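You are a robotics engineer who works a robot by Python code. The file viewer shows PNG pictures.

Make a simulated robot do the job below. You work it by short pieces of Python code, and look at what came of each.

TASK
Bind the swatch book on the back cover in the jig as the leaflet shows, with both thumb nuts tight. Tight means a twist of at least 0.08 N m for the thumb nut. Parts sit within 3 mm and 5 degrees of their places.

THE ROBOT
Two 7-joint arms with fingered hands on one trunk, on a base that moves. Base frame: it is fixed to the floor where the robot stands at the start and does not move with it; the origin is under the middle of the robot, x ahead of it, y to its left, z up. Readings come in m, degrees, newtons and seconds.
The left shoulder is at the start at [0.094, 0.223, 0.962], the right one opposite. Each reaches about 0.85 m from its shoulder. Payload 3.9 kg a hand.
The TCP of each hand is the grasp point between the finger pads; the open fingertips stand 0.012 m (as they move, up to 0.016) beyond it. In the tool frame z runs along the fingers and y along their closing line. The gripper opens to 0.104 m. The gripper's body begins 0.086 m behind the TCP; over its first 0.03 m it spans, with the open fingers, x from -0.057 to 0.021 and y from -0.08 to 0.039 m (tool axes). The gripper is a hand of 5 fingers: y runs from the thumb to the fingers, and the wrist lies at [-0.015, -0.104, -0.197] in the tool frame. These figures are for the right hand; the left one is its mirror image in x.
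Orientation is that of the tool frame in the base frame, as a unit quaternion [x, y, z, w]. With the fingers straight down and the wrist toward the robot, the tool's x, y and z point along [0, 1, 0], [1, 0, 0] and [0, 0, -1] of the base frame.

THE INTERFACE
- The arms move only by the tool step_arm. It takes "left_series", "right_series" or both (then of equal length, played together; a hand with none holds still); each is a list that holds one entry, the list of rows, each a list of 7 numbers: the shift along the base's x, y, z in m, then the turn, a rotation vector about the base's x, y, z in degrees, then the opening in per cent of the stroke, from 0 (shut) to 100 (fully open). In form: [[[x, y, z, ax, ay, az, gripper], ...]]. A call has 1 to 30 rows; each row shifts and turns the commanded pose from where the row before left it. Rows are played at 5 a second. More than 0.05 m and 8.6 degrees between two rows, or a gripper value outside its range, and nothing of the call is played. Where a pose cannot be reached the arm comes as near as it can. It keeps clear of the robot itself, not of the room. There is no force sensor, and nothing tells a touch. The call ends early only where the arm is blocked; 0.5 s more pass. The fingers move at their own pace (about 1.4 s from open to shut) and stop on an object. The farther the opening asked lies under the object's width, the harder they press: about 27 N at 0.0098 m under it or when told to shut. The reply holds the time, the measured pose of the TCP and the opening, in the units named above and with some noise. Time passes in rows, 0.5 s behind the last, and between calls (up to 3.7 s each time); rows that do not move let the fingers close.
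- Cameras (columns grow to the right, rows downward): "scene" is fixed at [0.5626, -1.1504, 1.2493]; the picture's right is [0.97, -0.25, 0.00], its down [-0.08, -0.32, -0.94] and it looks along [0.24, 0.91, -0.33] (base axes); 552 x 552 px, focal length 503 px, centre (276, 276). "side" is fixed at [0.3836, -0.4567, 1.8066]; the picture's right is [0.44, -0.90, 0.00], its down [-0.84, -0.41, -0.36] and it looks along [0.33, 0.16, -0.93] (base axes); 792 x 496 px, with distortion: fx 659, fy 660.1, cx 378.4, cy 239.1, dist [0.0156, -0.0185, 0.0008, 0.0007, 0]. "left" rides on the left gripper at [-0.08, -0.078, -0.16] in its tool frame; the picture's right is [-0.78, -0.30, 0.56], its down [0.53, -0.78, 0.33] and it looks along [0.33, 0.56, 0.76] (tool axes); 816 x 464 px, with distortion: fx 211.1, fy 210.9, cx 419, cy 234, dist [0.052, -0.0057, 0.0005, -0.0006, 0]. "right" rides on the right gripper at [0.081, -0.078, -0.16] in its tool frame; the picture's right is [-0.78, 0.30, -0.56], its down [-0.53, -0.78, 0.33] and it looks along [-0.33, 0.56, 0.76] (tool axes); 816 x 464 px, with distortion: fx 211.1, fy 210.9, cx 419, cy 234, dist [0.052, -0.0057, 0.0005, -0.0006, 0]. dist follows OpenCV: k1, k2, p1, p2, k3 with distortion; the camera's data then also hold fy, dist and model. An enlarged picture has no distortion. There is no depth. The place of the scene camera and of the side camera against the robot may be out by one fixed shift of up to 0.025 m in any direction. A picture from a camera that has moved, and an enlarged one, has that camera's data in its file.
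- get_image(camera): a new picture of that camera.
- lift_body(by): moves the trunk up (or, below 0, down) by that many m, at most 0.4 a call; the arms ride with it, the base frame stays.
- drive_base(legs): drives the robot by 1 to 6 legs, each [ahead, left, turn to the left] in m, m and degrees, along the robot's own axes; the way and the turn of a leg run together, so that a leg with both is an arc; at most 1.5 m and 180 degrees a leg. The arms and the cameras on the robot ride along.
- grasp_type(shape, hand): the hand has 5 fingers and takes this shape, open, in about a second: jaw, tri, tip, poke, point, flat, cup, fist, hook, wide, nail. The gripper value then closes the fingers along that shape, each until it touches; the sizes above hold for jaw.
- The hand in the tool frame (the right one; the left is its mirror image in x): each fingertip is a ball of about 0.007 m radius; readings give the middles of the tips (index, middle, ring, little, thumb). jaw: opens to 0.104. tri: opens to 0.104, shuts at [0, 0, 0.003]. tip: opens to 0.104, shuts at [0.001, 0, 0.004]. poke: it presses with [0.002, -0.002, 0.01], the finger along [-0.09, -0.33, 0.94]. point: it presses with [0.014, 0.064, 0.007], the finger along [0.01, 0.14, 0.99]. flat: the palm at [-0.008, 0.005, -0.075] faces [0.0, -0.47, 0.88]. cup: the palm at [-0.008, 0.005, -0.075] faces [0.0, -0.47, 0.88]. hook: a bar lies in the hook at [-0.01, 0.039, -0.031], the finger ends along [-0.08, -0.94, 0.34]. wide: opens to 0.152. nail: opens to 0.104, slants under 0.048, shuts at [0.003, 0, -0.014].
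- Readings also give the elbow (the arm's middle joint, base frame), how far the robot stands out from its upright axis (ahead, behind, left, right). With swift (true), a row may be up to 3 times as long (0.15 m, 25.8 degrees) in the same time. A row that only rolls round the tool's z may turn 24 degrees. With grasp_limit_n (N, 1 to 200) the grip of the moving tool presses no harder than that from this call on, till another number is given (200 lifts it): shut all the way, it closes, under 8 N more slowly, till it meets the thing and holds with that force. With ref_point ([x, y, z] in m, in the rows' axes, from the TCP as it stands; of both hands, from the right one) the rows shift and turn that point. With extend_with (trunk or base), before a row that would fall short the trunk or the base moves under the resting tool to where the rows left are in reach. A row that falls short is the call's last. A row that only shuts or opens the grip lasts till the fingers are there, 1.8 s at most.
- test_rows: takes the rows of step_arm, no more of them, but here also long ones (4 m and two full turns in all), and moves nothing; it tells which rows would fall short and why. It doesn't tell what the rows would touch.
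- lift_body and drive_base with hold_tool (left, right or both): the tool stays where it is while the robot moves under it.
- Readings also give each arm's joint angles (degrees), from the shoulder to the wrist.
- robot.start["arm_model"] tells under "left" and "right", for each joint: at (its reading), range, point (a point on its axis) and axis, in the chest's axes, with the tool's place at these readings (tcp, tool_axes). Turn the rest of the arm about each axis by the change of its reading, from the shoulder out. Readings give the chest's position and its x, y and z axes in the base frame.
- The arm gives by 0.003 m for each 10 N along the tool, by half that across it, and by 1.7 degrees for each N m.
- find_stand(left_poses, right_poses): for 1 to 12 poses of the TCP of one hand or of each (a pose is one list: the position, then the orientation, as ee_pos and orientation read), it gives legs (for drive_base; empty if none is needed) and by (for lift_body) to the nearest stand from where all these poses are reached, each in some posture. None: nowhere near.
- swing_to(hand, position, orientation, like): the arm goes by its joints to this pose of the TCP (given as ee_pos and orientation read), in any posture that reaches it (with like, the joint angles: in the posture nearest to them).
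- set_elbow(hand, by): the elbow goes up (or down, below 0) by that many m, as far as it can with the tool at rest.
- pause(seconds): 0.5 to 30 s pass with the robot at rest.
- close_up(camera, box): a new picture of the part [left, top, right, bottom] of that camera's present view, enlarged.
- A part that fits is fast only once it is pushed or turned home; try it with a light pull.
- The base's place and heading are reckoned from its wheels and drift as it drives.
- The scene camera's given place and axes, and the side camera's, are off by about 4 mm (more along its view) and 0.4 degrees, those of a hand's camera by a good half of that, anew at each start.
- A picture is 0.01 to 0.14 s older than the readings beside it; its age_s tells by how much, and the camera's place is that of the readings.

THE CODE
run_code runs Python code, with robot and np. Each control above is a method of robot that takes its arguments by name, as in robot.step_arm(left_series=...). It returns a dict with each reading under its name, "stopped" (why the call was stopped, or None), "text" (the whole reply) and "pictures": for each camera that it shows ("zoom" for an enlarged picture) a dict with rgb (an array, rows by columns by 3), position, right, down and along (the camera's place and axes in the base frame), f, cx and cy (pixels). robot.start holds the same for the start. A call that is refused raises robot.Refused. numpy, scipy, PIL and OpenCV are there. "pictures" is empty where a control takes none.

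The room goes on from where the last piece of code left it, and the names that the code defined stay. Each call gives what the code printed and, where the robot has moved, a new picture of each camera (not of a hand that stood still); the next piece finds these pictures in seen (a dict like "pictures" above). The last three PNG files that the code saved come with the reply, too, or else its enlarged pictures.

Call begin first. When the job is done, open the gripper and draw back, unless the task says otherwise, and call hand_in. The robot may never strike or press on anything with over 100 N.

Request:
begin()

```text
The code runs in /workdir/runs/start0.
clock: 0.0
left_ee_pos: [0.6271, 0.0668, 1.1417]
left_orientation: [0.708, 0.706, 0.0, -0.002]
left_opening: 0.1037
left_shape: jaw
left_fingertips: [[-0.0054, 0.0584, 0.0026], [0.0111, 0.0588, 0.0038], [0.0278, 0.0595, -0.0008], [0.0429, 0.0573, -0.0186], [0.0002, -0.0593, 0.0018]]
left_joint angles: [129.1, 1.2, -38.0, 51.3, 41.5, -115.4, 31.2]
left_elbow: [0.3938, 0.2164, 1.1006]
right_ee_pos: [0.4341, -0.4255, 1.0676]
right_orientation: [0.707, 0.707, 0.0, -0.001]
right_opening: 0.1035
right_shape: jaw
right_fingertips: [[0.0062, 0.0589, 0.0028], [-0.0108, 0.0586, 0.004], [-0.0281, 0.0589, 0.0003], [-0.0428, 0.057, -0.019], [0.0001, -0.0595, 0.0024]]
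right_joint angles: [29.7, 114.9, 24.7, 99.0, 112.0, -84.7, 18.4]
right_elbow: [0.0788, -0.5153, 1.1096]
trunk travel left (down, up): [-0.1, 0.291]
robot x, y, heading: [-0.0019, -0.0023, -0.1]
stands out: [0.702, 0.446, 0.292, 0.592]
chest position: [0.0578, -0.0028, 0.9739]
chest axes: [[0.9547, 0.0006, -0.2977], [0.0, 1.0, 0.0019], [0.2977, -0.0018, 0.9547]]
at 0 s; pictures: scene, right, left, side
```

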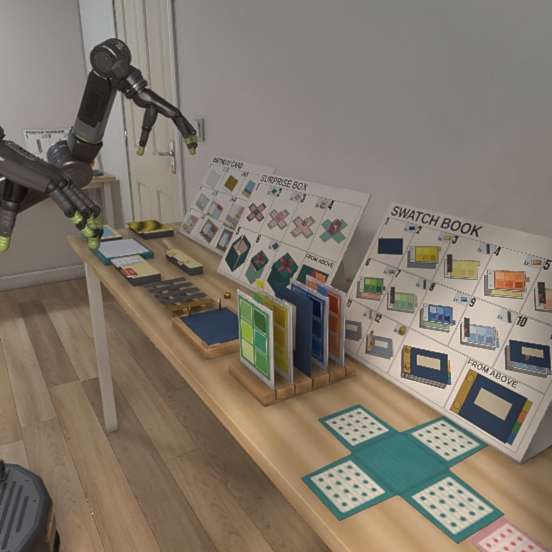

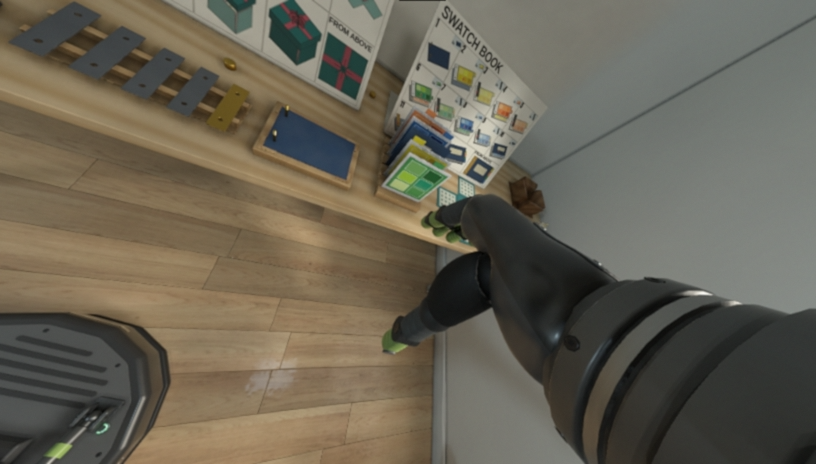

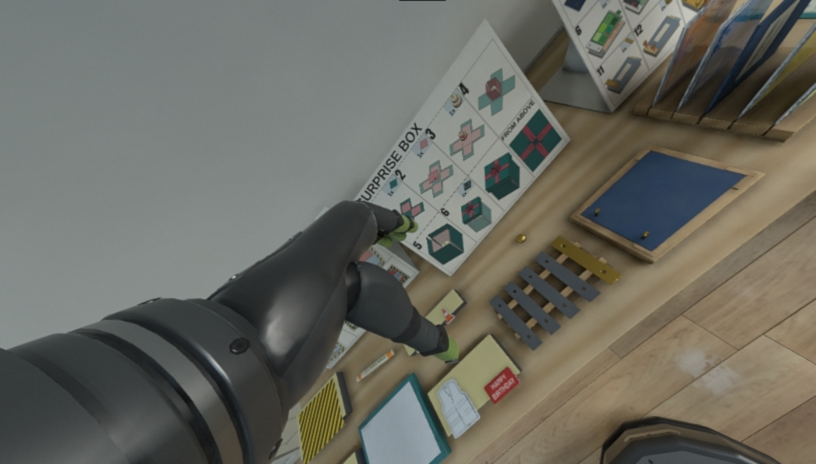

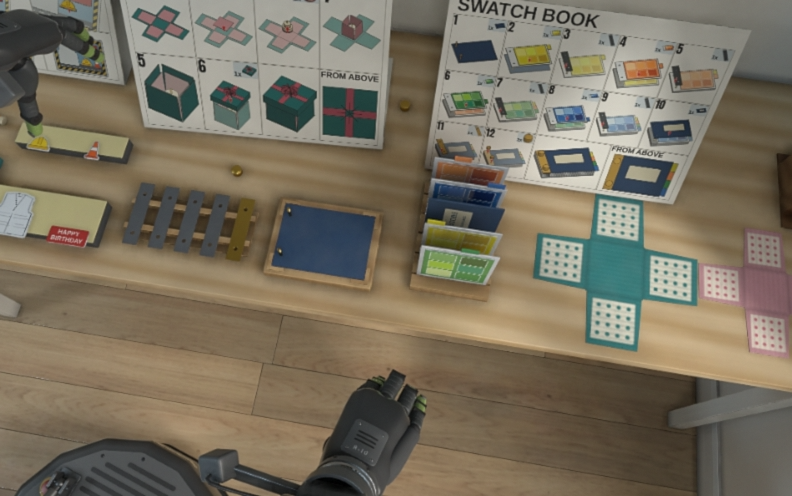

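```python
import cv2, json
from PIL import Image
def save(p, name):
    Image.fromarray(p['rgb']).save(name)
r = robot.close_up(camera="side", box=[420,0,760,210])
print(r['text'])
z=r['pictures']['zoom']; print({k:v for k,v in z.items() if k!='rgb'}, z['rgb'].shape)
save(z,'a.png')
r = robot.close_up(camera="scene", box=[330,190,552,470])
save(r['pictures']['zoom'],'b.png')
print(robot.start.keys())
```

```text
2.34 times; it has an f, cx and cy of its own
{'position': array([ 0.3836, -0.4567,  1.8066]), 'right': array([ 0.439 , -0.8985,  0.    ]), 'down': array([-0.8367, -0.4088, -0.3643]), 'along': array([ 0.3273,  0.1599, -0.9313]), 'f': 1541.5, 'cx': -97.3, 'cy': 561.9, 'age_s': 0.036} (498, 792, 3)
dict_keys(['stopped', 'text', 'clock', 'left_ee_pos', 'left_orientation', 'left_opening', 'left_shape', 'left_fingertips', 'left_joint angles', 'left_elbow', 'right_ee_pos', 'right_orientation', 'right_opening', 'right_shape', 'right_fingertips', 'right_joint angles', 'right_elbow', 'trunk travel left (down, up)', 'robot x, y, heading', 'stands out', 'chest position', 'chest axes', 'pictures', 'arm_model'])
at 0 s; pictures: a.png, b.png
```

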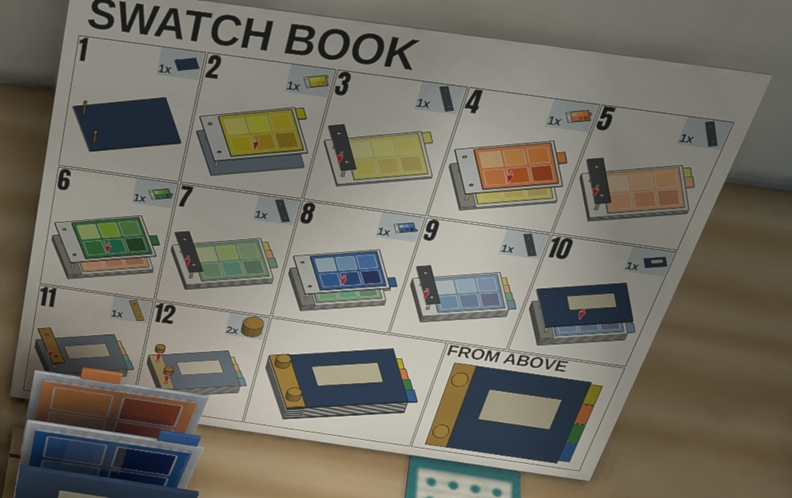

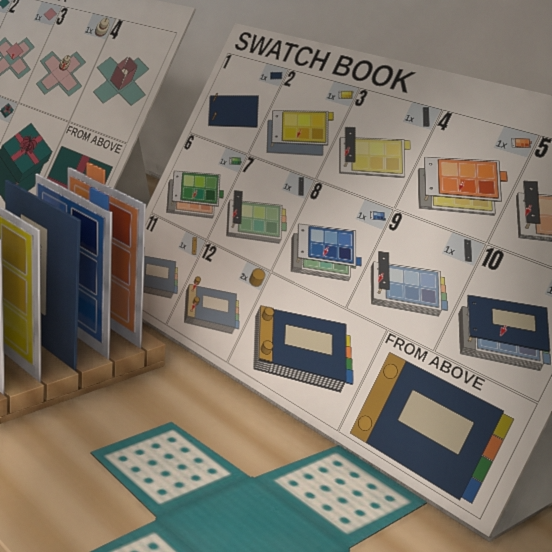

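```python
r = robot.close_up(camera="side", box=[390,140,540,310]); save(r['pictures']['zoom'],'a.png')
r = robot.close_up(camera="side", box=[250,180,400,300]); save(r['pictures']['zoom'],'b.png')
r = robot.close_up(camera="side", box=[110,150,280,280]); save(r['pictures']['zoom'],'c.png')
print(robot.start['arm_model'])
```

```text
{'left': {'at': [129.12, 1.22, -37.98, 51.31, 41.5, -115.35, 31.17], 'range': [[-66.0, 170.0], [-23.0, 147.0], [-147.0, 147.0], [2.0, 144.0], [-164.0, 164.0], [-115.0, 115.0], [-172.0, 172.0]], 'point': [[0.0377, 0.1554, -0.0001], [0.0377, 0.2249, -0.0003], [0.1138, 0.227, 0.0619], [0.2816, 0.2198, 0.2194], [0.3096, 0.1828, 0.3066], [0.3307, 0.0871, 0.4874], [0.3754, 0.087, 0.4553]], 'axis': [[-0.0006, -1.0, 0.0018], [-0.6328, 0.0017, 0.7743], [-0.7741, -0.022, -0.6326], [0.402, -0.7891, -0.4644], [-0.1022, 0.4653, -0.8792], [-0.3019, -0.8567, -0.4183], [-0.8128, 0.002, 0.5826]], 'slides': [False, False, False, False, False, False, False], 'tcp': [0.4892, 0.0716, 0.3303], 'tool_axes': [[0.0004, 1.0, -0.0028], [0.9544, 0.0004, 0.2985], [0.2985, -0.0028, -0.9544]]}, 'right': {'at': [29.67, 114.89, 24.71, 98.97, 111.96, -84.72, 18.44], 'range': [[-66.0, 170.0], [-23.0, 147.0], [-147.0, 147.0], [2.0, 144.0], [-164.0, 164.0], [-115.0, 115.0], [-172.0, 172.0]], 'point': [[0.0375, -0.1517, 0.0004], [0.0375, -0.2212, 0.0005], [0.0169, -0.3103, 0.0366], [-0.0192, -0.5146, 0.1363], [0.039, -0.5014, 0.215], [0.1675, -0.4363, 0.3618], [0.2123, -0.4365, 0.3297]], 'axis': [[-0.0006, -1.0, 0.0018], [-0.8677, -0.0004, -0.4971], [-0.2097, -0.9064, 0.3668], [-0.7722, 0.3836, 0.5065], [0.6252, 0.3162, 0.7136], [0.1834, -0.9482, 0.2595], [0.8129, -0.0021, -0.5823]], 'slides': [False, False, False, False, False, False, False], 'tcp': [0.3262, -0.4219, 0.2047],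 'tool_axes': [[0.0008, 1.0, -0.0024], [0.9543, -0.0001, 0.2988], [0.2988, -0.0025, -0.9543]]}}
at 0 s; pictures: a.png, b.png, c.png
```

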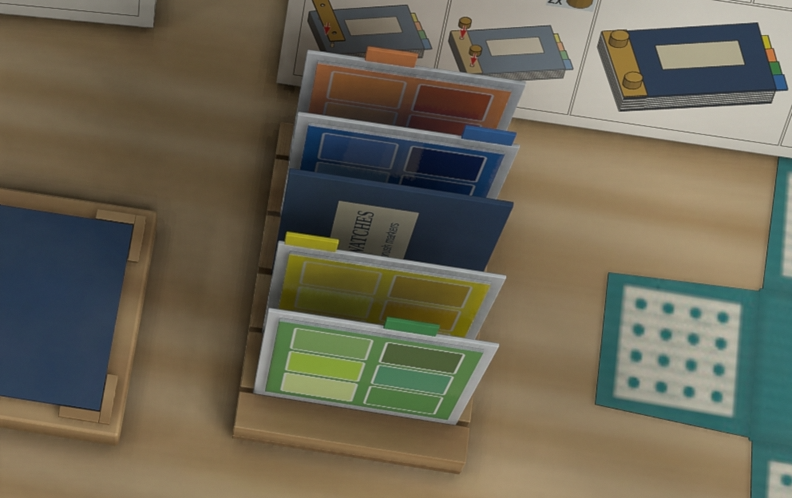

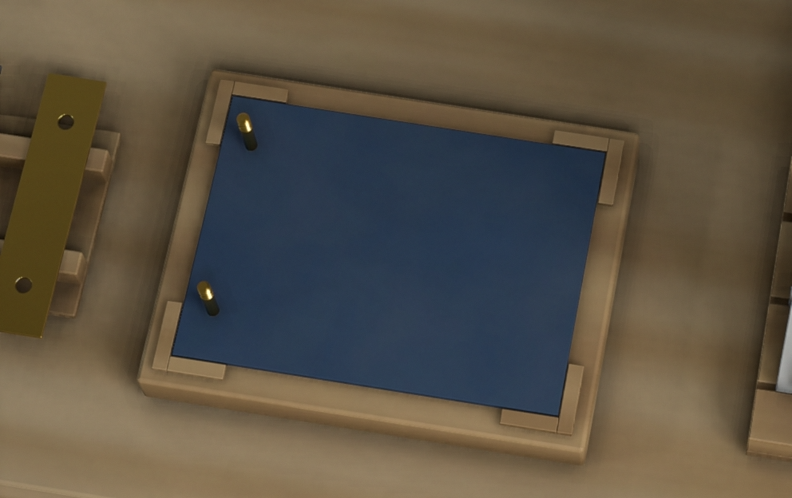

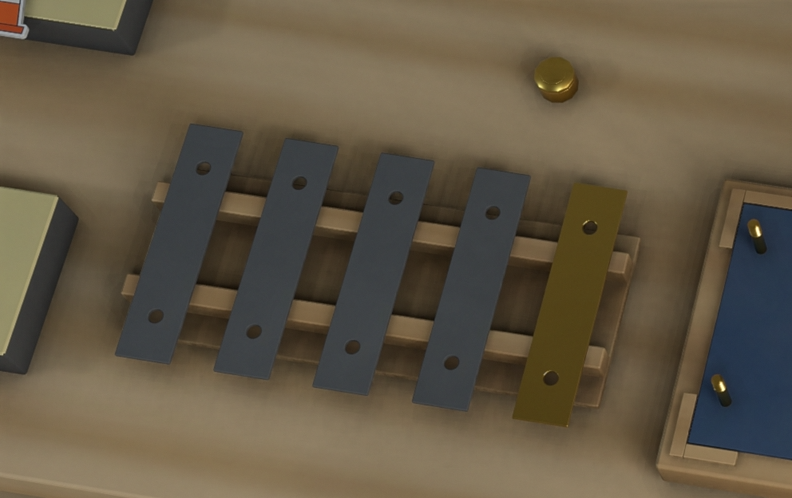

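```python
r = robot.close_up(camera="scene", box=[220,265,365,410]); save(r['pictures']['zoom'],'a.png')
r = robot.close_up(camera="scene", box=[140,260,250,370]); save(r['pictures']['zoom'],'b.png')
r = robot.close_up(camera="side", box=[520,130,690,205]); save(r['pictures']['zoom'],'c.png')
```

```text
at 0 s; pictures: a.png, b.png, c.png
```

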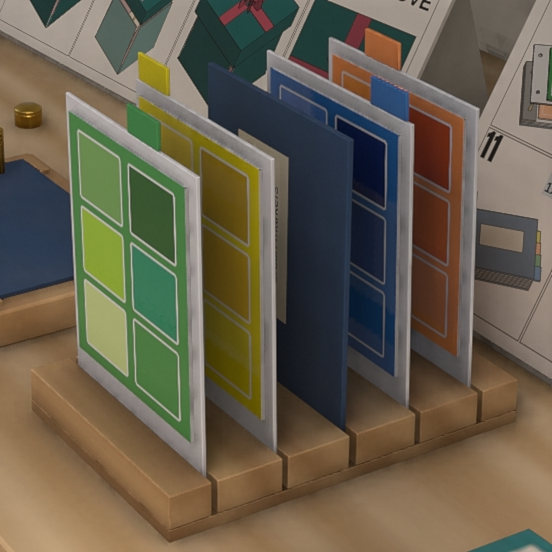

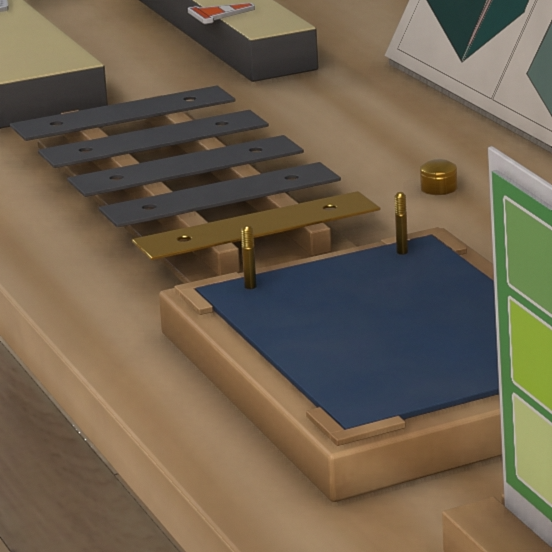

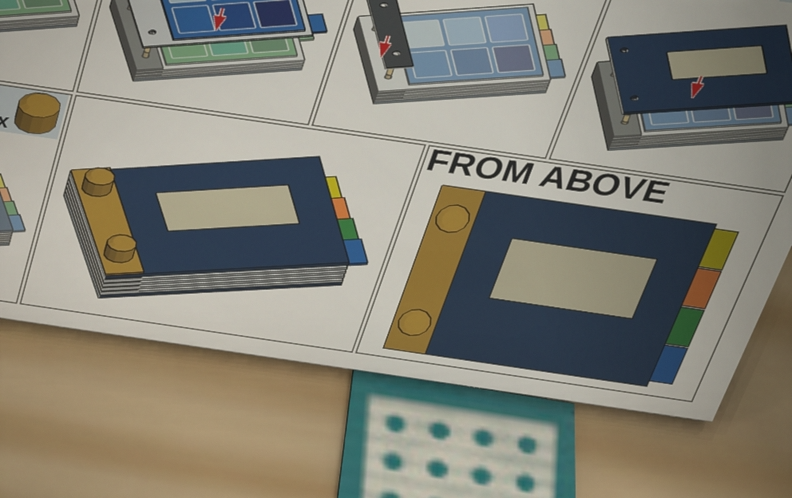

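```python
from scipy.spatial.transform import Rotation as Rot
np.set_printoptions(precision=4, suppress=True, linewidth=150)
def ray(p,u,v):
    if 'dist' in p and p['dist'] is not None:
        K=np.array([[p['f'],0,p['cx']],[0,p.get('fy',p['f']),p['cy']],[0,0,1.]])
        x,y=cv2.undistortPoints(np.array([[[u,v]]],float),K,np.array(p['dist'],float))[0,0]
    else:
        x=(u-p['cx'])/p['f']; y=(v-p['cy'])/p.get('fy',p['f'])
    d=np.array(p['along'])+x*np.array(p['right'])+y*np.array(p['down'])
    return np.array(p['position'],float), d/np.linalg.norm(d)
def proj(p,X):
    X=np.atleast_2d(X)-np.array(p['position'])
    z=X@np.array(p['along']); x=X@np.array(p['right'])/z; y=X@np.array(p['down'])/z
    if 'dist' in p and p['dist'] is not None:
        k1,k2,p1,p2,k3=p['dist']; r2=x*x+y*y; s=1+k1*r2+k2*r2*r2+k3*r2**3
        x,y=x*s+2*p1*x*y+p2*(r2+2*x*x), y*s+p1*(r2+2*y*y)+2*p2*x*y
    return np.stack([p['cx']+p['f']*x,p['cy']+p.get('fy',p['f'])*y],1)
def tri(*obs):
    A=np.zeros((3,3));b=np.zeros(3);rs=[ray(*o) for o in obs]
    for o,d in rs:
        M=np.eye(3)-np.outer(d,d);A+=M;b+=M@o
    X=np.linalg.solve(A,b)
    return X,[round(float(np.linalg.norm(np.cross(X-o,d))),4) for o,d in rs]
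def onz(p,u,v,z):
    o,d=ray(p,u,v); return o+d*(z-o[2])/d[2]
def zoom(cam,box,name=None):
    p=robot.close_up(camera=cam,box=[int(b) for b in box])['pictures']['zoom']
    if name: save(p,name)
    return p
for k,p in robot.start['pictures'].items(): print(k,{a:b for a,b in p.items() if a!='rgb'})
sd_rack=zoom("side",[390,140,540,310]); sd_jig=zoom("side",[250,180,400,300]); sd_str=zoom("side",[110,150,280,280])
sc_rack=zoom("scene",[220,265,365,410]); sc_jig=zoom("scene",[140,260,250,370])
print('post far top',tri((sd_jig,243,118),(sc_jig,400,194)))
print('post far base',tri((sd_jig,251,146),(sc_jig,402,252)))
print('post near top',tri((sd_jig,204,286),(sc_jig,247,228)))
print('post near base',tri((sd_jig,213,311),(sc_jig,250,286)))
print('cover near-left',tri((sd_jig,172,355),(sc_jig,195,287)))
print('cover far-left',tri((sd_jig,233,96),(sc_jig,432,236)))
print('cover near-right',tri((sd_jig,559,414),(sc_jig,345,428)))
print('brass far hole',tri((sd_str,590,227),(sc_jig,330,207)))
print('brass near hole',tri((sd_str,551,378),(sc_jig,184,238)))
print('s1 far hole',tri((sd_str,204,168),(sc_jig,190,99)))
print('s1 near hole',tri((sd_str,156,317),(sc_jig,56,124)))
print('nut',tri((sd_str,554,74),(sc_jig,438,166)))
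print('green TL',tri((sd_rack,270,310),(sc_rack,67,93)))
print('green TR',tri((sd_rack,498,344),(sc_rack,199,178)))
print('green BR',tri((sd_rack,457,423),(sc_rack,205,476)))
print('yellow TR',tri((sd_rack,505,276),(sc_rack,273,158)))
print('cover TR',tri((sd_rack,513,202),(sc_rack,351,138)))
print('blue TR',tri((sd_rack,519,146),(sc_rack,412,123)))
print('orange TR',tri((sd_rack,524,82),(sc_rack,477,107)))
print('orange TL',tri((sd_rack,307,51),(sc_rack,330,38)))
print('rack FR top',tri((sd_rack,466,456),(sc_rack,169,500)))
print('rack FR bot',tri((sd_rack,462,472),(sc_rack,170,541)))
```

```text
scene {'position': array([ 0.5626, -1.1504,  1.2493]), 'right': array([ 0.9675, -0.2528,  0.    ]), 'down': array([-0.0846, -0.3237, -0.9424]), 'along': array([ 0.2382,  0.9118, -0.3346]), 'f': 503.0, 'cx': 276.0, 'cy': 276.0, 'age_s': 0.053}
right {'position': array([ 0.3548, -0.3452,  1.2279]), 'right': array([ 0.2971, -0.7775,  0.5542]), 'down': array([-0.7769, -0.5343, -0.3332]), 'along': array([ 0.5552, -0.3315, -0.7628]), 'f': 211.1, 'cx': 419.0, 'cy': 234.0, 'fy': 210.9, 'dist': array([ 0.052 , -0.0057,  0.0005, -0.0006,  0.    ]), 'model': 'radial', 'age_s': 0.037}
left {'position': array([ 0.5477, -0.0128,  1.3022]), 'right': array([-0.2966, -0.776 , -0.5566]), 'down': array([-0.7777,  0.5345, -0.3308]), 'along': array([ 0.5541,  0.3348, -0.7621]), 'f': 211.1, 'cx': 419.0, 'cy': 234.0, 'fy': 210.9, 'dist': array([ 0.052 , -0.0057,  0.0005, -0.0006,  0.    ]), 'model': 'radial', 'age_s': 0.045}
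side {'position': array([ 0.3836, -0.4567,  1.8066]), 'right': array([ 0.439 , -0.8985,  0.    ]), 'down': array([-0.8367, -0.4088, -0.3643]), 'along': array([ 0.3273,  0.1599, -0.9313]), 'f': 659.0, 'cx': 378.4, 'cy': 239.1, 'fy': 660.1, 'dist': array([ 0.0156, -0.0185,  0.0008,  0.0007,  0.    ]), 'model': 'radial', 'age_s': 0.036}
post far top (array([ 0.7041, -0.1373,  0.8377]), [0.0037, 0.0037])
post far base (array([ 0.704 , -0.137 ,  0.8102]), [0.0037, 0.0037])
post near top (array([ 0.6367, -0.1576,  0.8373]), [0.004, 0.004])
post near base (array([ 0.6364, -0.1575,  0.8106]), [0.0039, 0.0039])
cover near-left (array([ 0.6138, -0.1521,  0.8103]), [0.0039, 0.0039])
cover far-left (array([ 0.7202, -0.1196,  0.809 ]), [0.0038, 0.0038])
cover near-right (array([ 0.6582, -0.296 ,  0.81  ]), [0.0036, 0.0036])
brass far hole (array([ 0.6821, -0.0638,  0.8048]), [0.0044, 0.0044])
brass near hole (array([ 0.6143, -0.0844,  0.805 ]), [0.0045, 0.0045])
s1 far hole (array([0.6315, 0.1014, 0.8049]), [0.0054, 0.0054])
s1 near hole (array([0.5635, 0.0809, 0.8048]), [0.0054, 0.0054])
nut (array([ 0.7414, -0.0093,  0.7987]), [0.0044, 0.0044])
green TL (array([ 0.702 , -0.368 ,  0.9449]), [0.0021, 0.0021])
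green TR (array([ 0.7351, -0.472 ,  0.9438]), [0.0012, 0.0012])
green BR (array([ 0.7383, -0.4717,  0.8068]), [0.0021, 0.0021])
yellow TR (array([ 0.7686, -0.4619,  0.9446]), [0.001, 0.001])
cover TR (array([ 0.8058, -0.4507,  0.9452]), [0.0012, 0.0012])
blue TR (array([ 0.8355, -0.442 ,  0.9453]), [0.0007, 0.0007])
orange TR (array([ 0.8696, -0.431 ,  0.945 ]), [0.0008, 0.0008])
orange TL (array([ 0.8373, -0.3264,  0.9444]), [0.0017, 0.0017])
rack FR top (array([ 0.7217, -0.4832,  0.8059]), [0.004, 0.004])
rack FR bot (array([ 0.7202, -0.4853,  0.7869]), [0.0027, 0.0027])
at 0 s; pictures: 012_zoom.png, 013_zoom.png, 014_zoom.png
```

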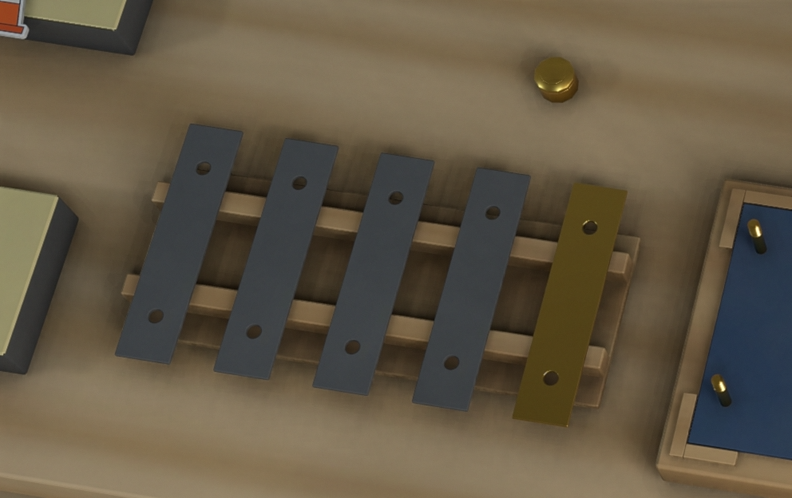

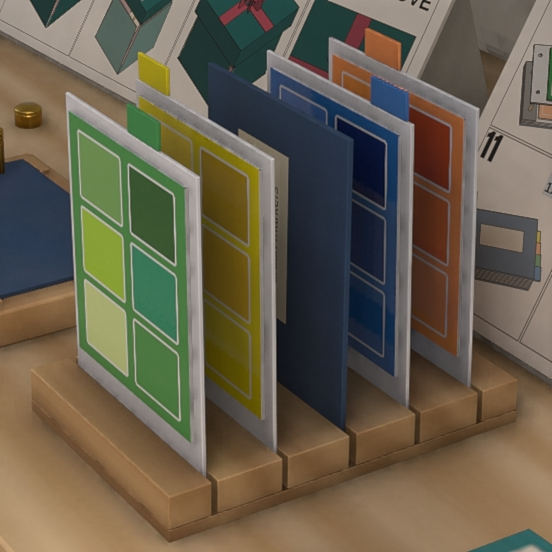

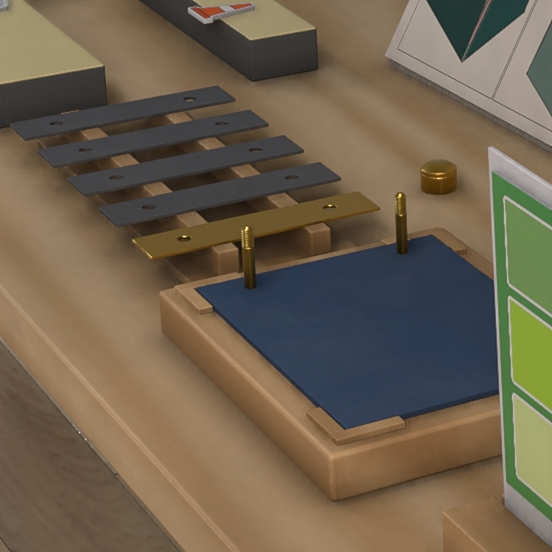

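```python
import time
TH=np.radians(17.0)
U=np.array([np.cos(TH),np.sin(TH),0]);V=np.array([-np.sin(TH),np.cos(TH),0]);Z=np.array([0,0,1.])
RT=np.stack([U,V,Z],1)
def T(X): return np.asarray(X)@RT      # base -> table
def B(x): return np.asarray(x)@RT.T    # table -> base
sd=robot.start['pictures']['side']; sc=robot.start['pictures']['scene']
for nm,px,z in [('edge',(330,316),.785),('edge',(700,378),.785),('edge',(50,268),.785),('nut2',(405,104),.797),('leafSB BR',(382,149),.785),('leafSB BL',(143,127),.785),('leafSW BL',(427,168),.785),('leafSW BR',(675,203),.785),('leg',(675,420),0)]:
    print(nm,T(onz(sd,*px,z)))
print('SW top R',T(tri((sd,750,30),(sc,600,262))[0]))
AM=robot.start['arm_model']
def fk(hand,q,pts=False):
    m=AM[hand]; R=np.eye(3); t=np.zeros(3); P=[];Ax=[]
    for i in range(7):
        a=np.array(m['axis'][i]);a=a/np.linalg.norm(a);p=np.array(m['point'][i])
        P.append(R@p+t);Ax.append(R@a)
        Ri=Rot.from_rotvec(a*np.radians(q[i]-m['at'][i])).as_matrix()
        t=R@(p-Ri@p)+t; R=R@Ri
    pos=R@np.array(m['tcp'])+t; Rt=R@np.array(m['tool_axes']).T
    return (pos,Rt,np.array(P),np.array(Ax)) if pts else (pos,Rt)
from scipy.optimize import least_squares
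def ik(hand,pos,R,cp,cR,q0,w=0.0):
    pc=cR.T@(pos-cp); Rc=cR.T@R; rg=np.array(AM[hand]['range'])
    mid=rg.mean(1); half=(rg[:,1]-rg[:,0])/2
    def f(q):
        p,Rr=fk(hand,q)
        return np.r_[(p-pc)*1000,Rot.from_matrix(Rr@Rc.T).as_rotvec()*200, w*((q-mid)/half)**3]
    s=least_squares(f,np.clip(q0,rg[:,0]+1,rg[:,1]-1),bounds=(rg[:,0],rg[:,1]),max_nfev=60)
    return s.x,np.linalg.norm(s.fun[:6])
def Rzy(z,y):
    z=np.array(z,float);z/=np.linalg.norm(z);y=np.array(y,float);y=y-z*(y@z);y/=np.linalg.norm(y)
    return np.stack([np.cross(y,z),y,z],1)
cR0=np.array(robot.start['chest axes']).T
def trial(hand,pos,R,ub,vb,n=5):
    cp=np.array([ub+0.06,vb,0.974]); rg=np.array(AM[hand]['range']); out=[]
    rs=np.random.RandomState(0)
    for k in range(n):
        q0=rg.mean(1)+(rs.rand(7)-.5)*(rg[:,1]-rg[:,0])*.7
        q,e=ik(hand,np.array(pos),R,cp,cR0,q0,w=1.0)
        if e<1:
            P=fk(hand,q,True)[2]@cR0.T+cp
            key=np.round(q/10)
            if not any(np.abs(key-o[0]).max()<=1 for o in out): out.append((key,q,P[3]))
    for o in out: print('    ',np.round(o[1]),'elbow',o[2])
t0=time.time()
for ub,vb in [(0.04,-0.36)]:
    print('rack front');trial('right',[.565,-.652,.895],Rzy([0,1,0],[1,0,0]),ub,vb)
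    print('rack back');trial('right',[.705,-.652,.895],Rzy([0,1,0],[1,0,0]),ub,vb)
    print('place');trial('right',[.555,-.43,.85],Rzy([1,0,0],[0,0,-1]),ub,vb)
    print('strip1');trial('left',[.598,-.09,.81],Rzy([0,0,-1],[0,-1,0]),ub,vb)
    print('stripplace');trial('left',[.598,-.337,.83],Rzy([0,0,-1],[0,-1,0]),ub,vb)
print(time.time()-t0)
```

```text
edge [ 0.4863 -0.4307  0.785 ]
edge [ 0.4802 -1.0085  0.785 ]
edge [0.4939 0.0359 0.785 ]
nut2 [ 0.8865 -0.4931  0.797 ]
leafSB BR [ 0.7967 -0.4657  0.785 ]
leafSB BL [ 0.7735 -0.0384  0.785 ]
leafSW BL [ 0.772  -0.5487  0.785 ]
leafSW BR [ 0.772  -0.9724  0.785 ]
leg [ 0.5476 -1.2943  0.    ]
SW top R [ 0.9044 -0.956   1.0517]
rack front
     [  30.   37.   22.  102.  -71.   70. -142.] elbow [ 0.2127 -0.7854  0.7176]
     [ 83.  87. -80. 102.  12.  40. 159.] elbow [ 0.1716 -0.9073  0.951 ]
     [-14. 113.  -3. 102.  52.  53. 130.] elbow [ 0.2204 -0.8825  1.062 ]
     [ 30.  37.  22. 102. 109. -70.  38.] elbow [ 0.2125 -0.7858  0.7179]
rack back
     [  58.   34.    3.   69.  -75.   71. -154.] elbow [ 0.3302 -0.7647  0.7722]
     [ 108.   62. -108.   69.   21.   49.  159.] elbow [ 0.3083 -0.8605  0.9595]
     [ 59.  32.   5.  69. 103. -72.  26.] elbow [ 0.3333 -0.7585  0.7696]
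place
     [ 124.   23. -107.  135. -135.   93.  116.] elbow [ 0.4325 -0.6936  1.0475]
     [ 37. -16. -34. 135. 148. 110.  11.] elbow [ 0.258  -0.4795  0.6756]
     [ 112.   26.  -96.  135.   40. -102.  -74.] elbow [ 0.4391 -0.7054  0.984 ]
strip1
     [110.  56. -87.  82. -56.  80. 115.] elbow [0.3335 0.1269 0.9746]
     [140. -11. 134.  82.  73.  94.  37.] elbow [ 0.4171 -0.1846  1.125 ]
     [ 98.  55. -67.  82. 115. -87. -62.] elbow [0.3385 0.1219 0.9372]
stripplace
     [117.  29. -94.  85. -59.  62. 141.] elbow [0.4275 0.0068 1.0142]
     [101.  27. -69.  85. 103. -76. -33.] elbow [ 0.4356 -0.0032  0.9392]
7.234308481216431
at 0 s; pictures: none, as the robot has not moved
```

```python
sd_n2=zoom("side",[330,20,490,180],'a.png')
p=robot.start['pictures']['right']
r_n2=zoom("right",[330,40,430,140],'b.png')
l_n2=zoom("left",[490,10,650,160],'c.png')
```

```text
at 0 s; pictures: a.png, b.png, c.png
```

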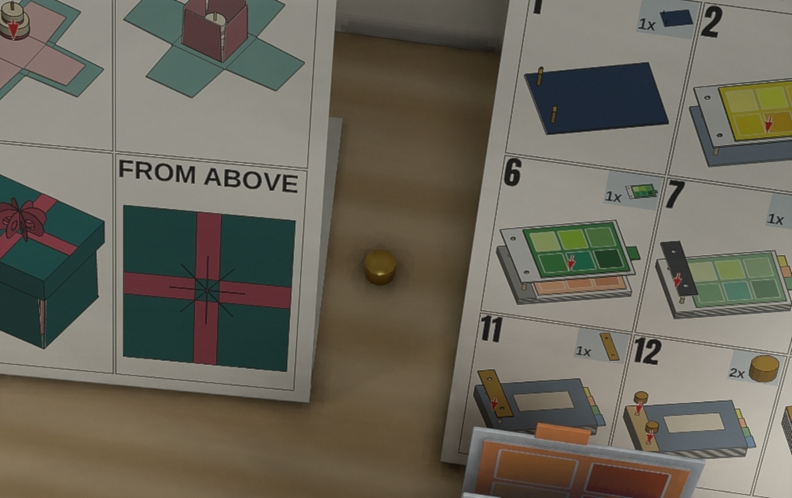

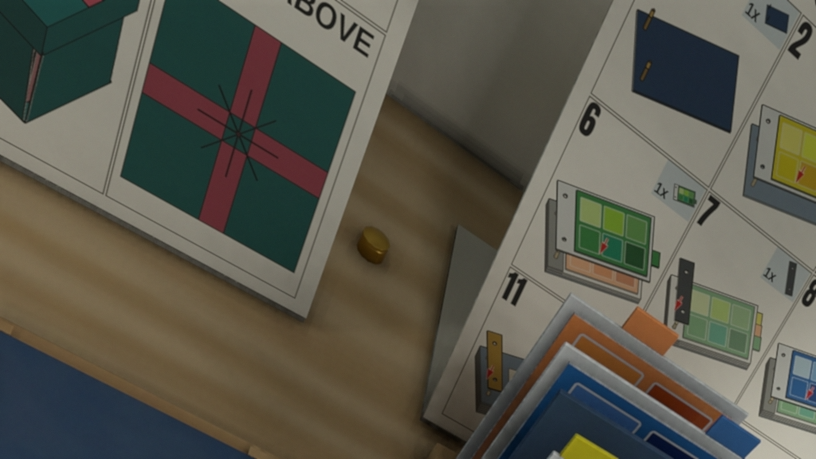

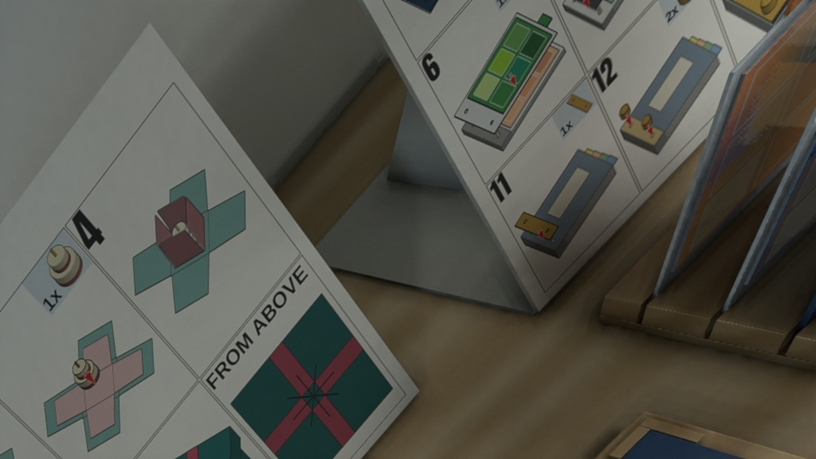

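```python
r=robot.drive_base(legs=[[0,0,17.1],[0.02,-0.36,0]])
print(r['text'])
```

```text
clock: 3.9
left_ee_pos: [0.7014, -0.0898, 1.1407]
left_orientation: [0.595, 0.804, -0.001, -0.002]
left_opening: 0.1037
left_shape: jaw
left_fingertips: [[-0.0054, 0.0584, 0.0026], [0.0111, 0.0588, 0.0038], [0.0278, 0.0595, -0.0008], [0.0429, 0.0573, -0.0186], [0.0002, -0.0593, 0.0018]]
left_joint angles: [129.2, 1.1, -38.0, 51.2, 41.5, -115.4, 31.1]
left_elbow: [0.433, -0.011, 1.0978]
right_ee_pos: [0.6602, -0.6168, 1.0682]
right_orientation: [0.594, 0.804, 0.0, -0.002]
right_opening: 0.1035
right_shape: jaw
right_fingertips: [[0.0062, 0.0589, 0.0028], [-0.0108, 0.0586, 0.004], [-0.0281, 0.0589, 0.0003], [-0.0428, 0.057, -0.019], [0.0001, -0.0595, 0.0024]]
right_joint angles: [29.7, 114.8, 24.7, 98.9, 112.0, -84.8, 18.4]
right_elbow: [0.3485, -0.8069, 1.1057]
trunk travel left (down, up): [-0.1, 0.291]
robot x, y, heading: [0.1215, -0.3366, 16.9]
stands out: [0.702, 0.446, 0.291, 0.593]
chest position: [0.1792, -0.3211, 0.9734]
chest axes: [[0.9128, 0.2795, -0.2977], [-0.292, 0.9564, 0.0025], [0.2854, 0.0847, 0.9546]]
at 4 s; pictures: scene, right, left, side
```

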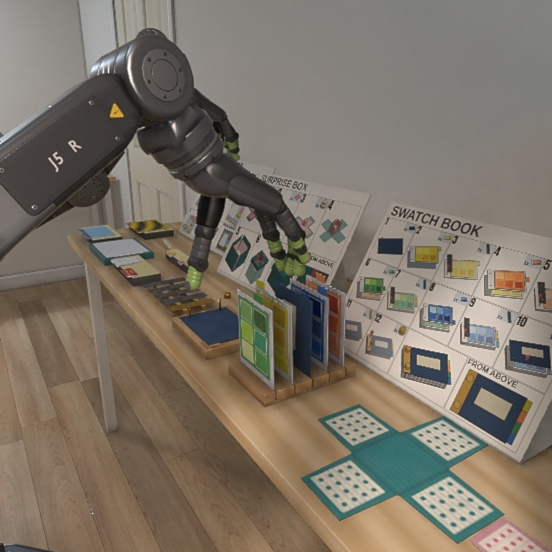

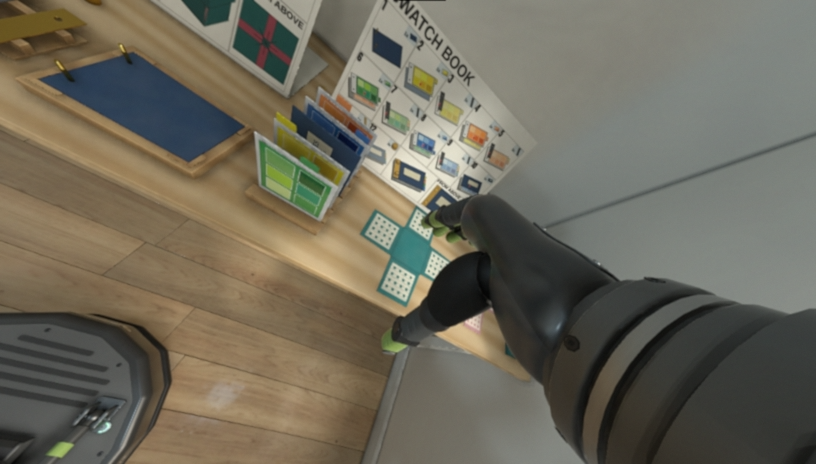

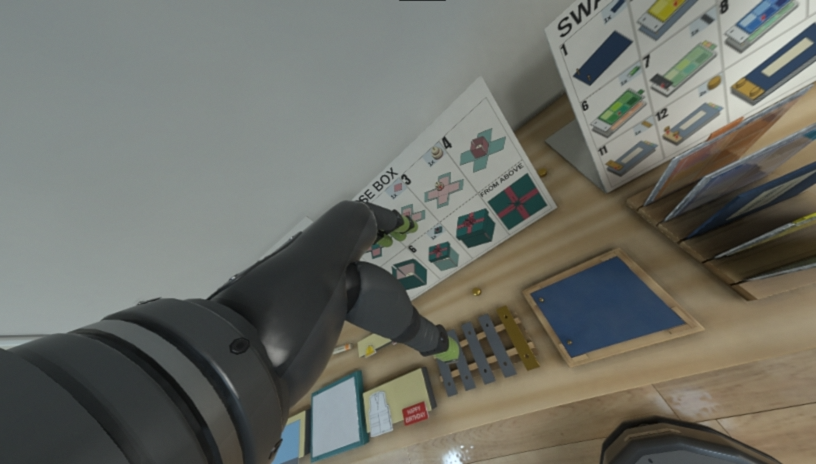

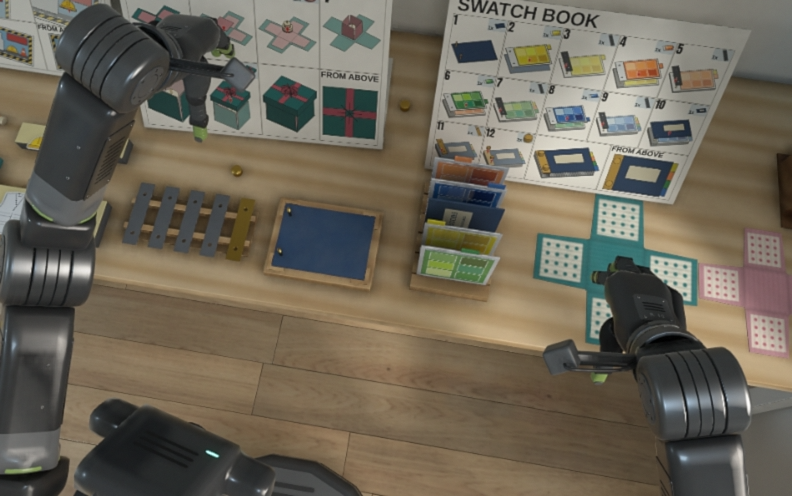

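```python
S=r
GR={'left':100.,'right':100.}
LOG=[]
def upd(r):
    global S
    S=r
    if r.get('stopped'): print('STOPPED:',r['stopped'])
    return r
def pose(h,r=None):
    r=r or S
    return T(np.array(r[h+'_ee_pos'])), RT.T@Rot.from_quat(r[h+'_orientation']).as_matrix()
def tips(h,r=None):
    r=r or S; p,R=pose(h,r); return p+np.array(r[h+'_fingertips'])@R.T
def st(h):
    p,R=pose(h); print(h,'p',p,'z',R[:,2],'y',R[:,1],'open',S[h+'_opening'],'q',S[h+'_joint angles'],'elb',T(np.array(S[h+'_elbow'])))
def mkrows(p0,R0,p1,R1,g,v=0.03,w=6.,nmin=1):
    dp=B(np.asarray(p1)-p0); rv=B(np.degrees(Rot.from_matrix(R1@R0.T).as_rotvec()))
    n=max(nmin,int(np.ceil(np.linalg.norm(dp)/v-1e-9)),int(np.ceil(np.linalg.norm(rv)/w-1e-9)))
    return [[*map(float,dp/n),*map(float,rv/n),float(g)] for _ in range(n)]
def play(h,rows,**kw):
    for i in range(0,len(rows),30):
        r=upd(robot.step_arm(**{h+'_series':[rows[i:i+30]]},**kw))
        GR[h]=rows[i:i+30][-1][6]
        if r.get('stopped'): print(r['text'][:600]); return r
    return r
def grip(h,g,n=1,**kw):
    return play(h,[[0,0,0,0,0,0,float(g)]]*n,**kw)
def shape(h,s):
    upd(robot.grasp_type(shape=s,hand=h)); GR[h]=100.
def tile(ims,name,cols=2,size=None):
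    ims=[i['rgb'] if isinstance(i,dict) else i for i in ims]
    H=max(i.shape[0] for i in ims);W=max(i.shape[1] for i in ims)
    rows=(len(ims)+cols-1)//cols
    out=np.zeros((H*rows,W*cols,3),np.uint8)
    for k,i in enumerate(ims): out[(k//cols)*H:(k//cols)*H+i.shape[0],(k%cols)*W:(k%cols)*W+i.shape[1]]=i
    Image.fromarray(out).save(name)
ims=[]
for s in ['jaw','tri','tip','nail']:
    shape('right',s)
    for g in [25,0]:
        r=grip('right',g,2)
        print(s,g,r['right_opening'],r['right_fingertips'])
    ims.append(zoom('scene',[140,110,330,300]))
print(r['text'])
shape('right','jaw')
tile(ims,'a.png')
st('right');st('left')
```

```text
jaw 25 0.026 [[0.0066, 0.0204, 0.0039], [-0.0116, 0.0203, 0.0041], [-0.0268, 0.0211, -0.0003], [-0.043, 0.0237, -0.0121], [0.0002, -0.0214, 0.0032]]
jaw 0 0.0001 [[0.0084, 0.0033, 0.0043], [-0.0103, 0.001, 0.0026], [-0.0267, 0.0041, 0.0004], [-0.0427, 0.0063, -0.0119], [0.0003, -0.0018, 0.0012]]
tri 25 0.0259 [[0.0076, 0.02, 0.004], [-0.0097, 0.0207, 0.0047], [-0.0253, -0.0078, -0.0547], [-0.0361, -0.0071, -0.0624], [0.0, -0.0197, 0.0026]]
tri 0 0.0 [[0.0067, 0.0017, 0.004], [-0.0116, 0.0003, 0.0029], [-0.0249, -0.0072, -0.058], [-0.0362, -0.0077, -0.0634], [-0.0017, -0.0028, 0.002]]
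tip 25 0.0268 [[-0.0003, 0.0193, 0.0036], [-0.0095, -0.0037, -0.0476], [-0.0243, -0.0065, -0.0551], [-0.0366, -0.0078, -0.0617], [0.0001, -0.0209, 0.0034]]
tip 0 0.0 [[0.0024, 0.0022, 0.0042], [-0.0093, -0.004, -0.0496], [-0.0247, -0.0068, -0.0576], [-0.0358, -0.0076, -0.0645], [-0.003, -0.0044, 0.0023]]
nail 25 0.0269 [[0.0025, 0.0189, -0.0144], [-0.009, -0.0039, -0.0469], [-0.0251, -0.0066, -0.0552], [-0.0374, -0.0091, -0.0621], [0.0014, -0.0219, -0.0156]]
nail 0 0.0003 [[0.0048, 0.0023, -0.0146], [-0.0083, -0.0042, -0.05], [-0.0248, -0.0075, -0.0583], [-0.0355, -0.0077, -0.064], [0.0018, -0.0069, -0.0152]]
clock: 23.8
left_ee_pos: [0.7012, -0.0867, 1.1411]
left_orientation: [0.595, 0.804, -0.001, -0.001]
left_opening: 0.1037
left_shape: jaw
left_fingertips: [[-0.0054, 0.0584, 0.0026], [0.0111, 0.0588, 0.0038], [0.0278, 0.0595, -0.0008], [0.0429, 0.0573, -0.0186], [0.0002, -0.0593, 0.0018]]
left_joint angles: [129.1, 1.2, -38.0, 51.3, 41.5, -115.4, 31.1]
left_elbow: [0.433, -0.011, 1.0978]
right_ee_pos: [0.6587, -0.6163, 1.0689]
right_orientation: [0.594, 0.804, 0.0, -0.001]
right_opening: 0.0003
right_shape: nail
right_fingertips: [[0.0048, 0.0023, -0.0146], [-0.0083, -0.0042, -0.05], [-0.0248, -0.0075, -0.0583], [-0.0355, -0.0077, -0.064], [0.0018, -0.0069, -0.0152]]
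right_joint angles: [29.9, 114.9, 24.8, 99.0, 112.1, -85.0, 18.6]
right_elbow: [0.3464, -0.8071, 1.1081]
right joints allow a turn about the tool's z of: [110.0, -100.0]
trunk travel left (down, up): [-0.1, 0.291]
robot x, y, heading: [0.1215, -0.3366, 16.9]
stands out: [0.702, 0.446, 0.292, 0.592]
chest position: [0.1779, -0.3201, 0.9719]
chest axes: [[0.9129, 0.2795, -0.2976], [-0.2922, 0.9564, 0.0019], [0.2852, 0.0852, 0.9547]]
right p [ 0.4498 -0.782   1.0688] z [-0.0012  0.0016 -1.    ] y [ 1.      0.0015 -0.0012] open 0.0939 q [29.9, 114.9, 24.8, 99.0, 112.2, -85.0, 18.6] elb [ 0.0953 -0.8731  1.1081]
left p [ 0.6453 -0.288   1.1411] z [-0.0028  0.0004 -1.    ] y [ 1.     -0.0001 -0.0028] open 0.1037 q [129.1, 1.2, -38.0, 51.3, 41.5, -115.4, 31.1] elb [ 0.4109 -0.1371  1.0978]
at 25 s; pictures: scene, right, side, a.png
```

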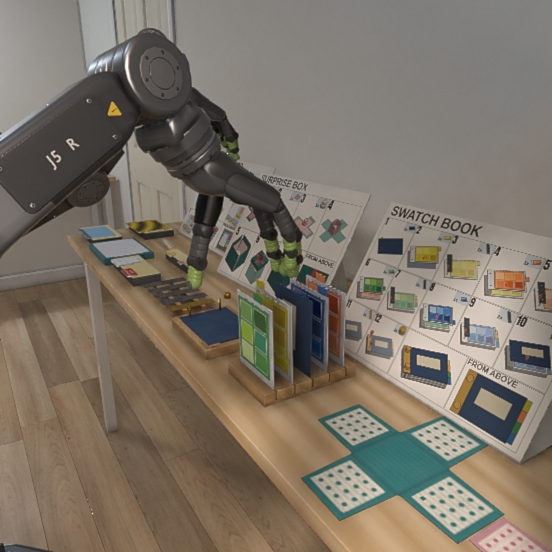

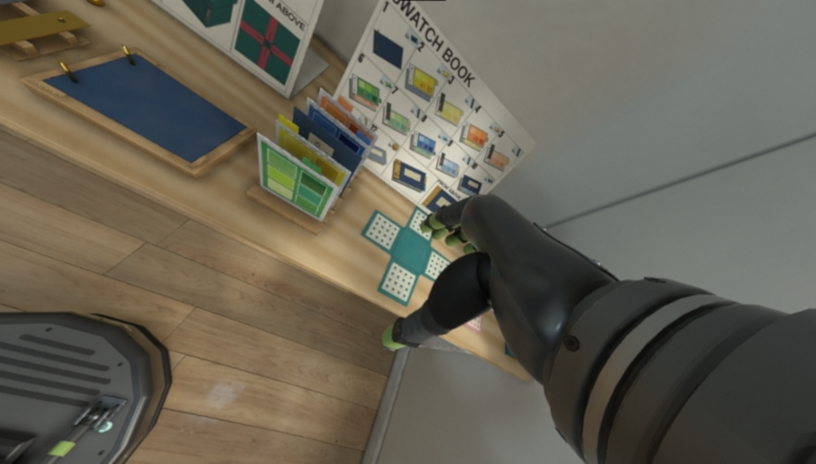

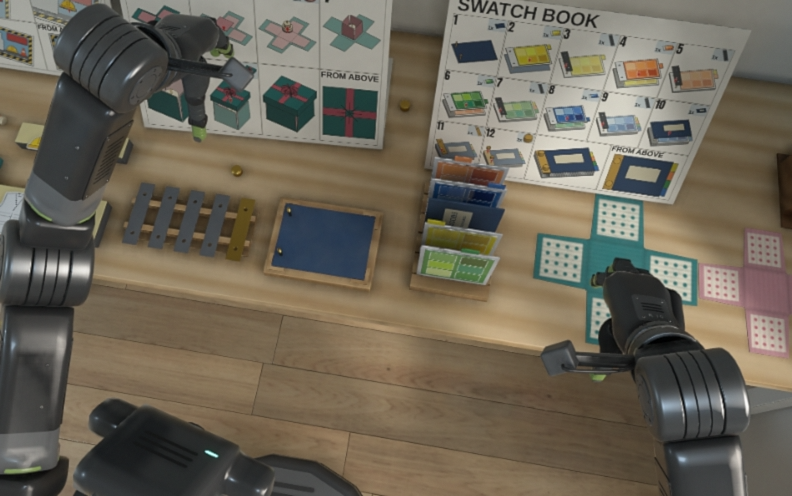

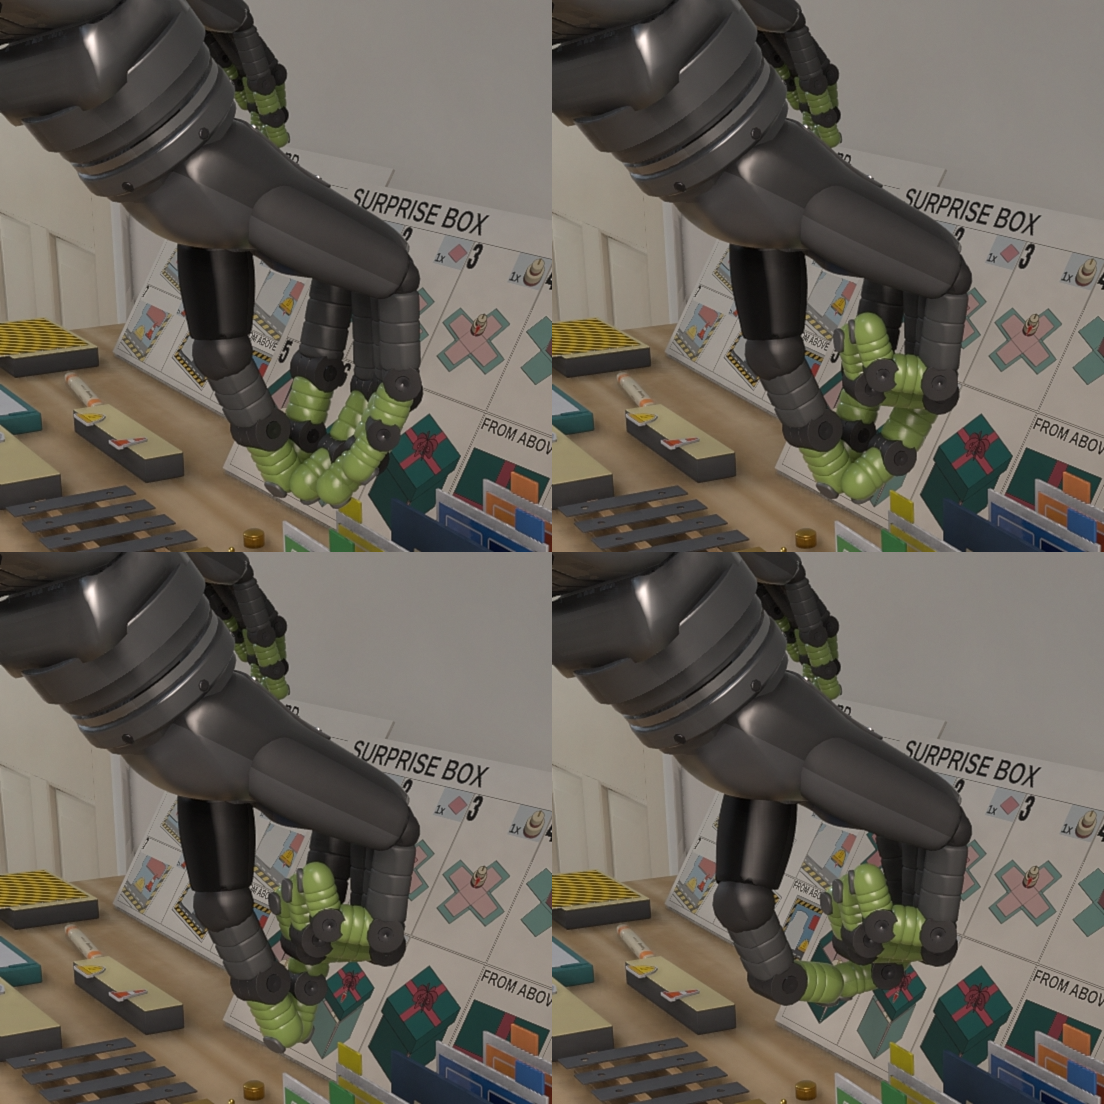

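```python
L=[]
for i in range(6):
    upd(robot.pause(seconds=0.5)); L.append(np.r_[pose('left')[0],pose('right')[0],T(np.array(S['chest position']))])
L=np.array(L);print(L, L.std(0))
def avgpose(h,n=3):
    ps=[];Rs=[]
    for i in range(n):
        upd(robot.pause(seconds=0.5)); p,R=pose(h); ps.append(p);Rs.append(R)
    return np.mean(ps,0),Rot.from_matrix(np.array(Rs)).mean().as_matrix()
CMD={h:avgpose(h) for h in ['left','right']}
def move(h,p=None,R=None,g=None,v=0.03,w=6.,nmin=1,test=True,d=None,quiet=False,**kw):
    p0,R0=CMD[h]
    if d is not None: p=p0+np.array(d,float)
    p=p0 if p is None else np.array(p,float); R=R0 if R is None else R
    rows=mkrows(p0,R0,p,R,GR[h] if g is None else g,v,w,nmin)
    r=play(h,rows,**kw)
    pm,Rm=pose(h)
    e=pm-p; er=np.degrees(Rot.from_matrix(Rm@R.T).as_rotvec())
    if r.get('stopped') or 'short' in r['text'][:400]:
        print('!!',r['text'][:500]); CMD[h]=(pm,Rm)
    else: CMD[h]=(p,R)
    if not quiet: print(h,'at',pm,'err mm',np.round(e*1000,1),'deg',np.round(er,1),'open',r[h+'_opening'],'q',np.round(r[h+'_joint angles']))
    return r
def test(h,way):
    p0,R0=CMD[h]; rows=[]
    for p,R in way:
        rows+=mkrows(p0,R0,np.array(p,float),R,GR[h],v=0.3,w=45); p0,R0=np.array(p,float),R
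    print(robot.test_rows(**{h+'_series':[rows]})['text'])
RS=Rzy([0,0,-1],[0,-1,0])
test('left',[([.58,-.2,1.05],RS),([.598,-.09,.81],RS),([.598,-.337,.83],RS)])
```

```text
[[ 0.6452 -0.2879  1.1411  0.4497 -0.782   1.0689  0.0766 -0.3582  0.9719]
 [ 0.6452 -0.2879  1.1411  0.4497 -0.782   1.0689  0.0766 -0.3582  0.9719]
 [ 0.6452 -0.2879  1.1411  0.4497 -0.782   1.0689  0.0766 -0.3582  0.9719]
 [ 0.6452 -0.2879  1.1411  0.4497 -0.782   1.0689  0.0766 -0.3582  0.9719]
 [ 0.6452 -0.2879  1.1411  0.4497 -0.782   1.0689  0.0766 -0.3582  0.9719]
 [ 0.6452 -0.2879  1.1411  0.4497 -0.782   1.0689  0.0766 -0.3582  0.9719]] [0. 0. 0. 0. 0. 0. 0. 0. 0.]
every row is in reach
left fingertips at the last pose, as now bent (base frame): [[0.68, -0.206, 0.828], [0.697, -0.202, 0.827], [0.713, -0.198, 0.831], [0.727, -0.191, 0.85], [0.652, -0.092, 0.828]]
at 31 s; pictures: scene, right, side
```

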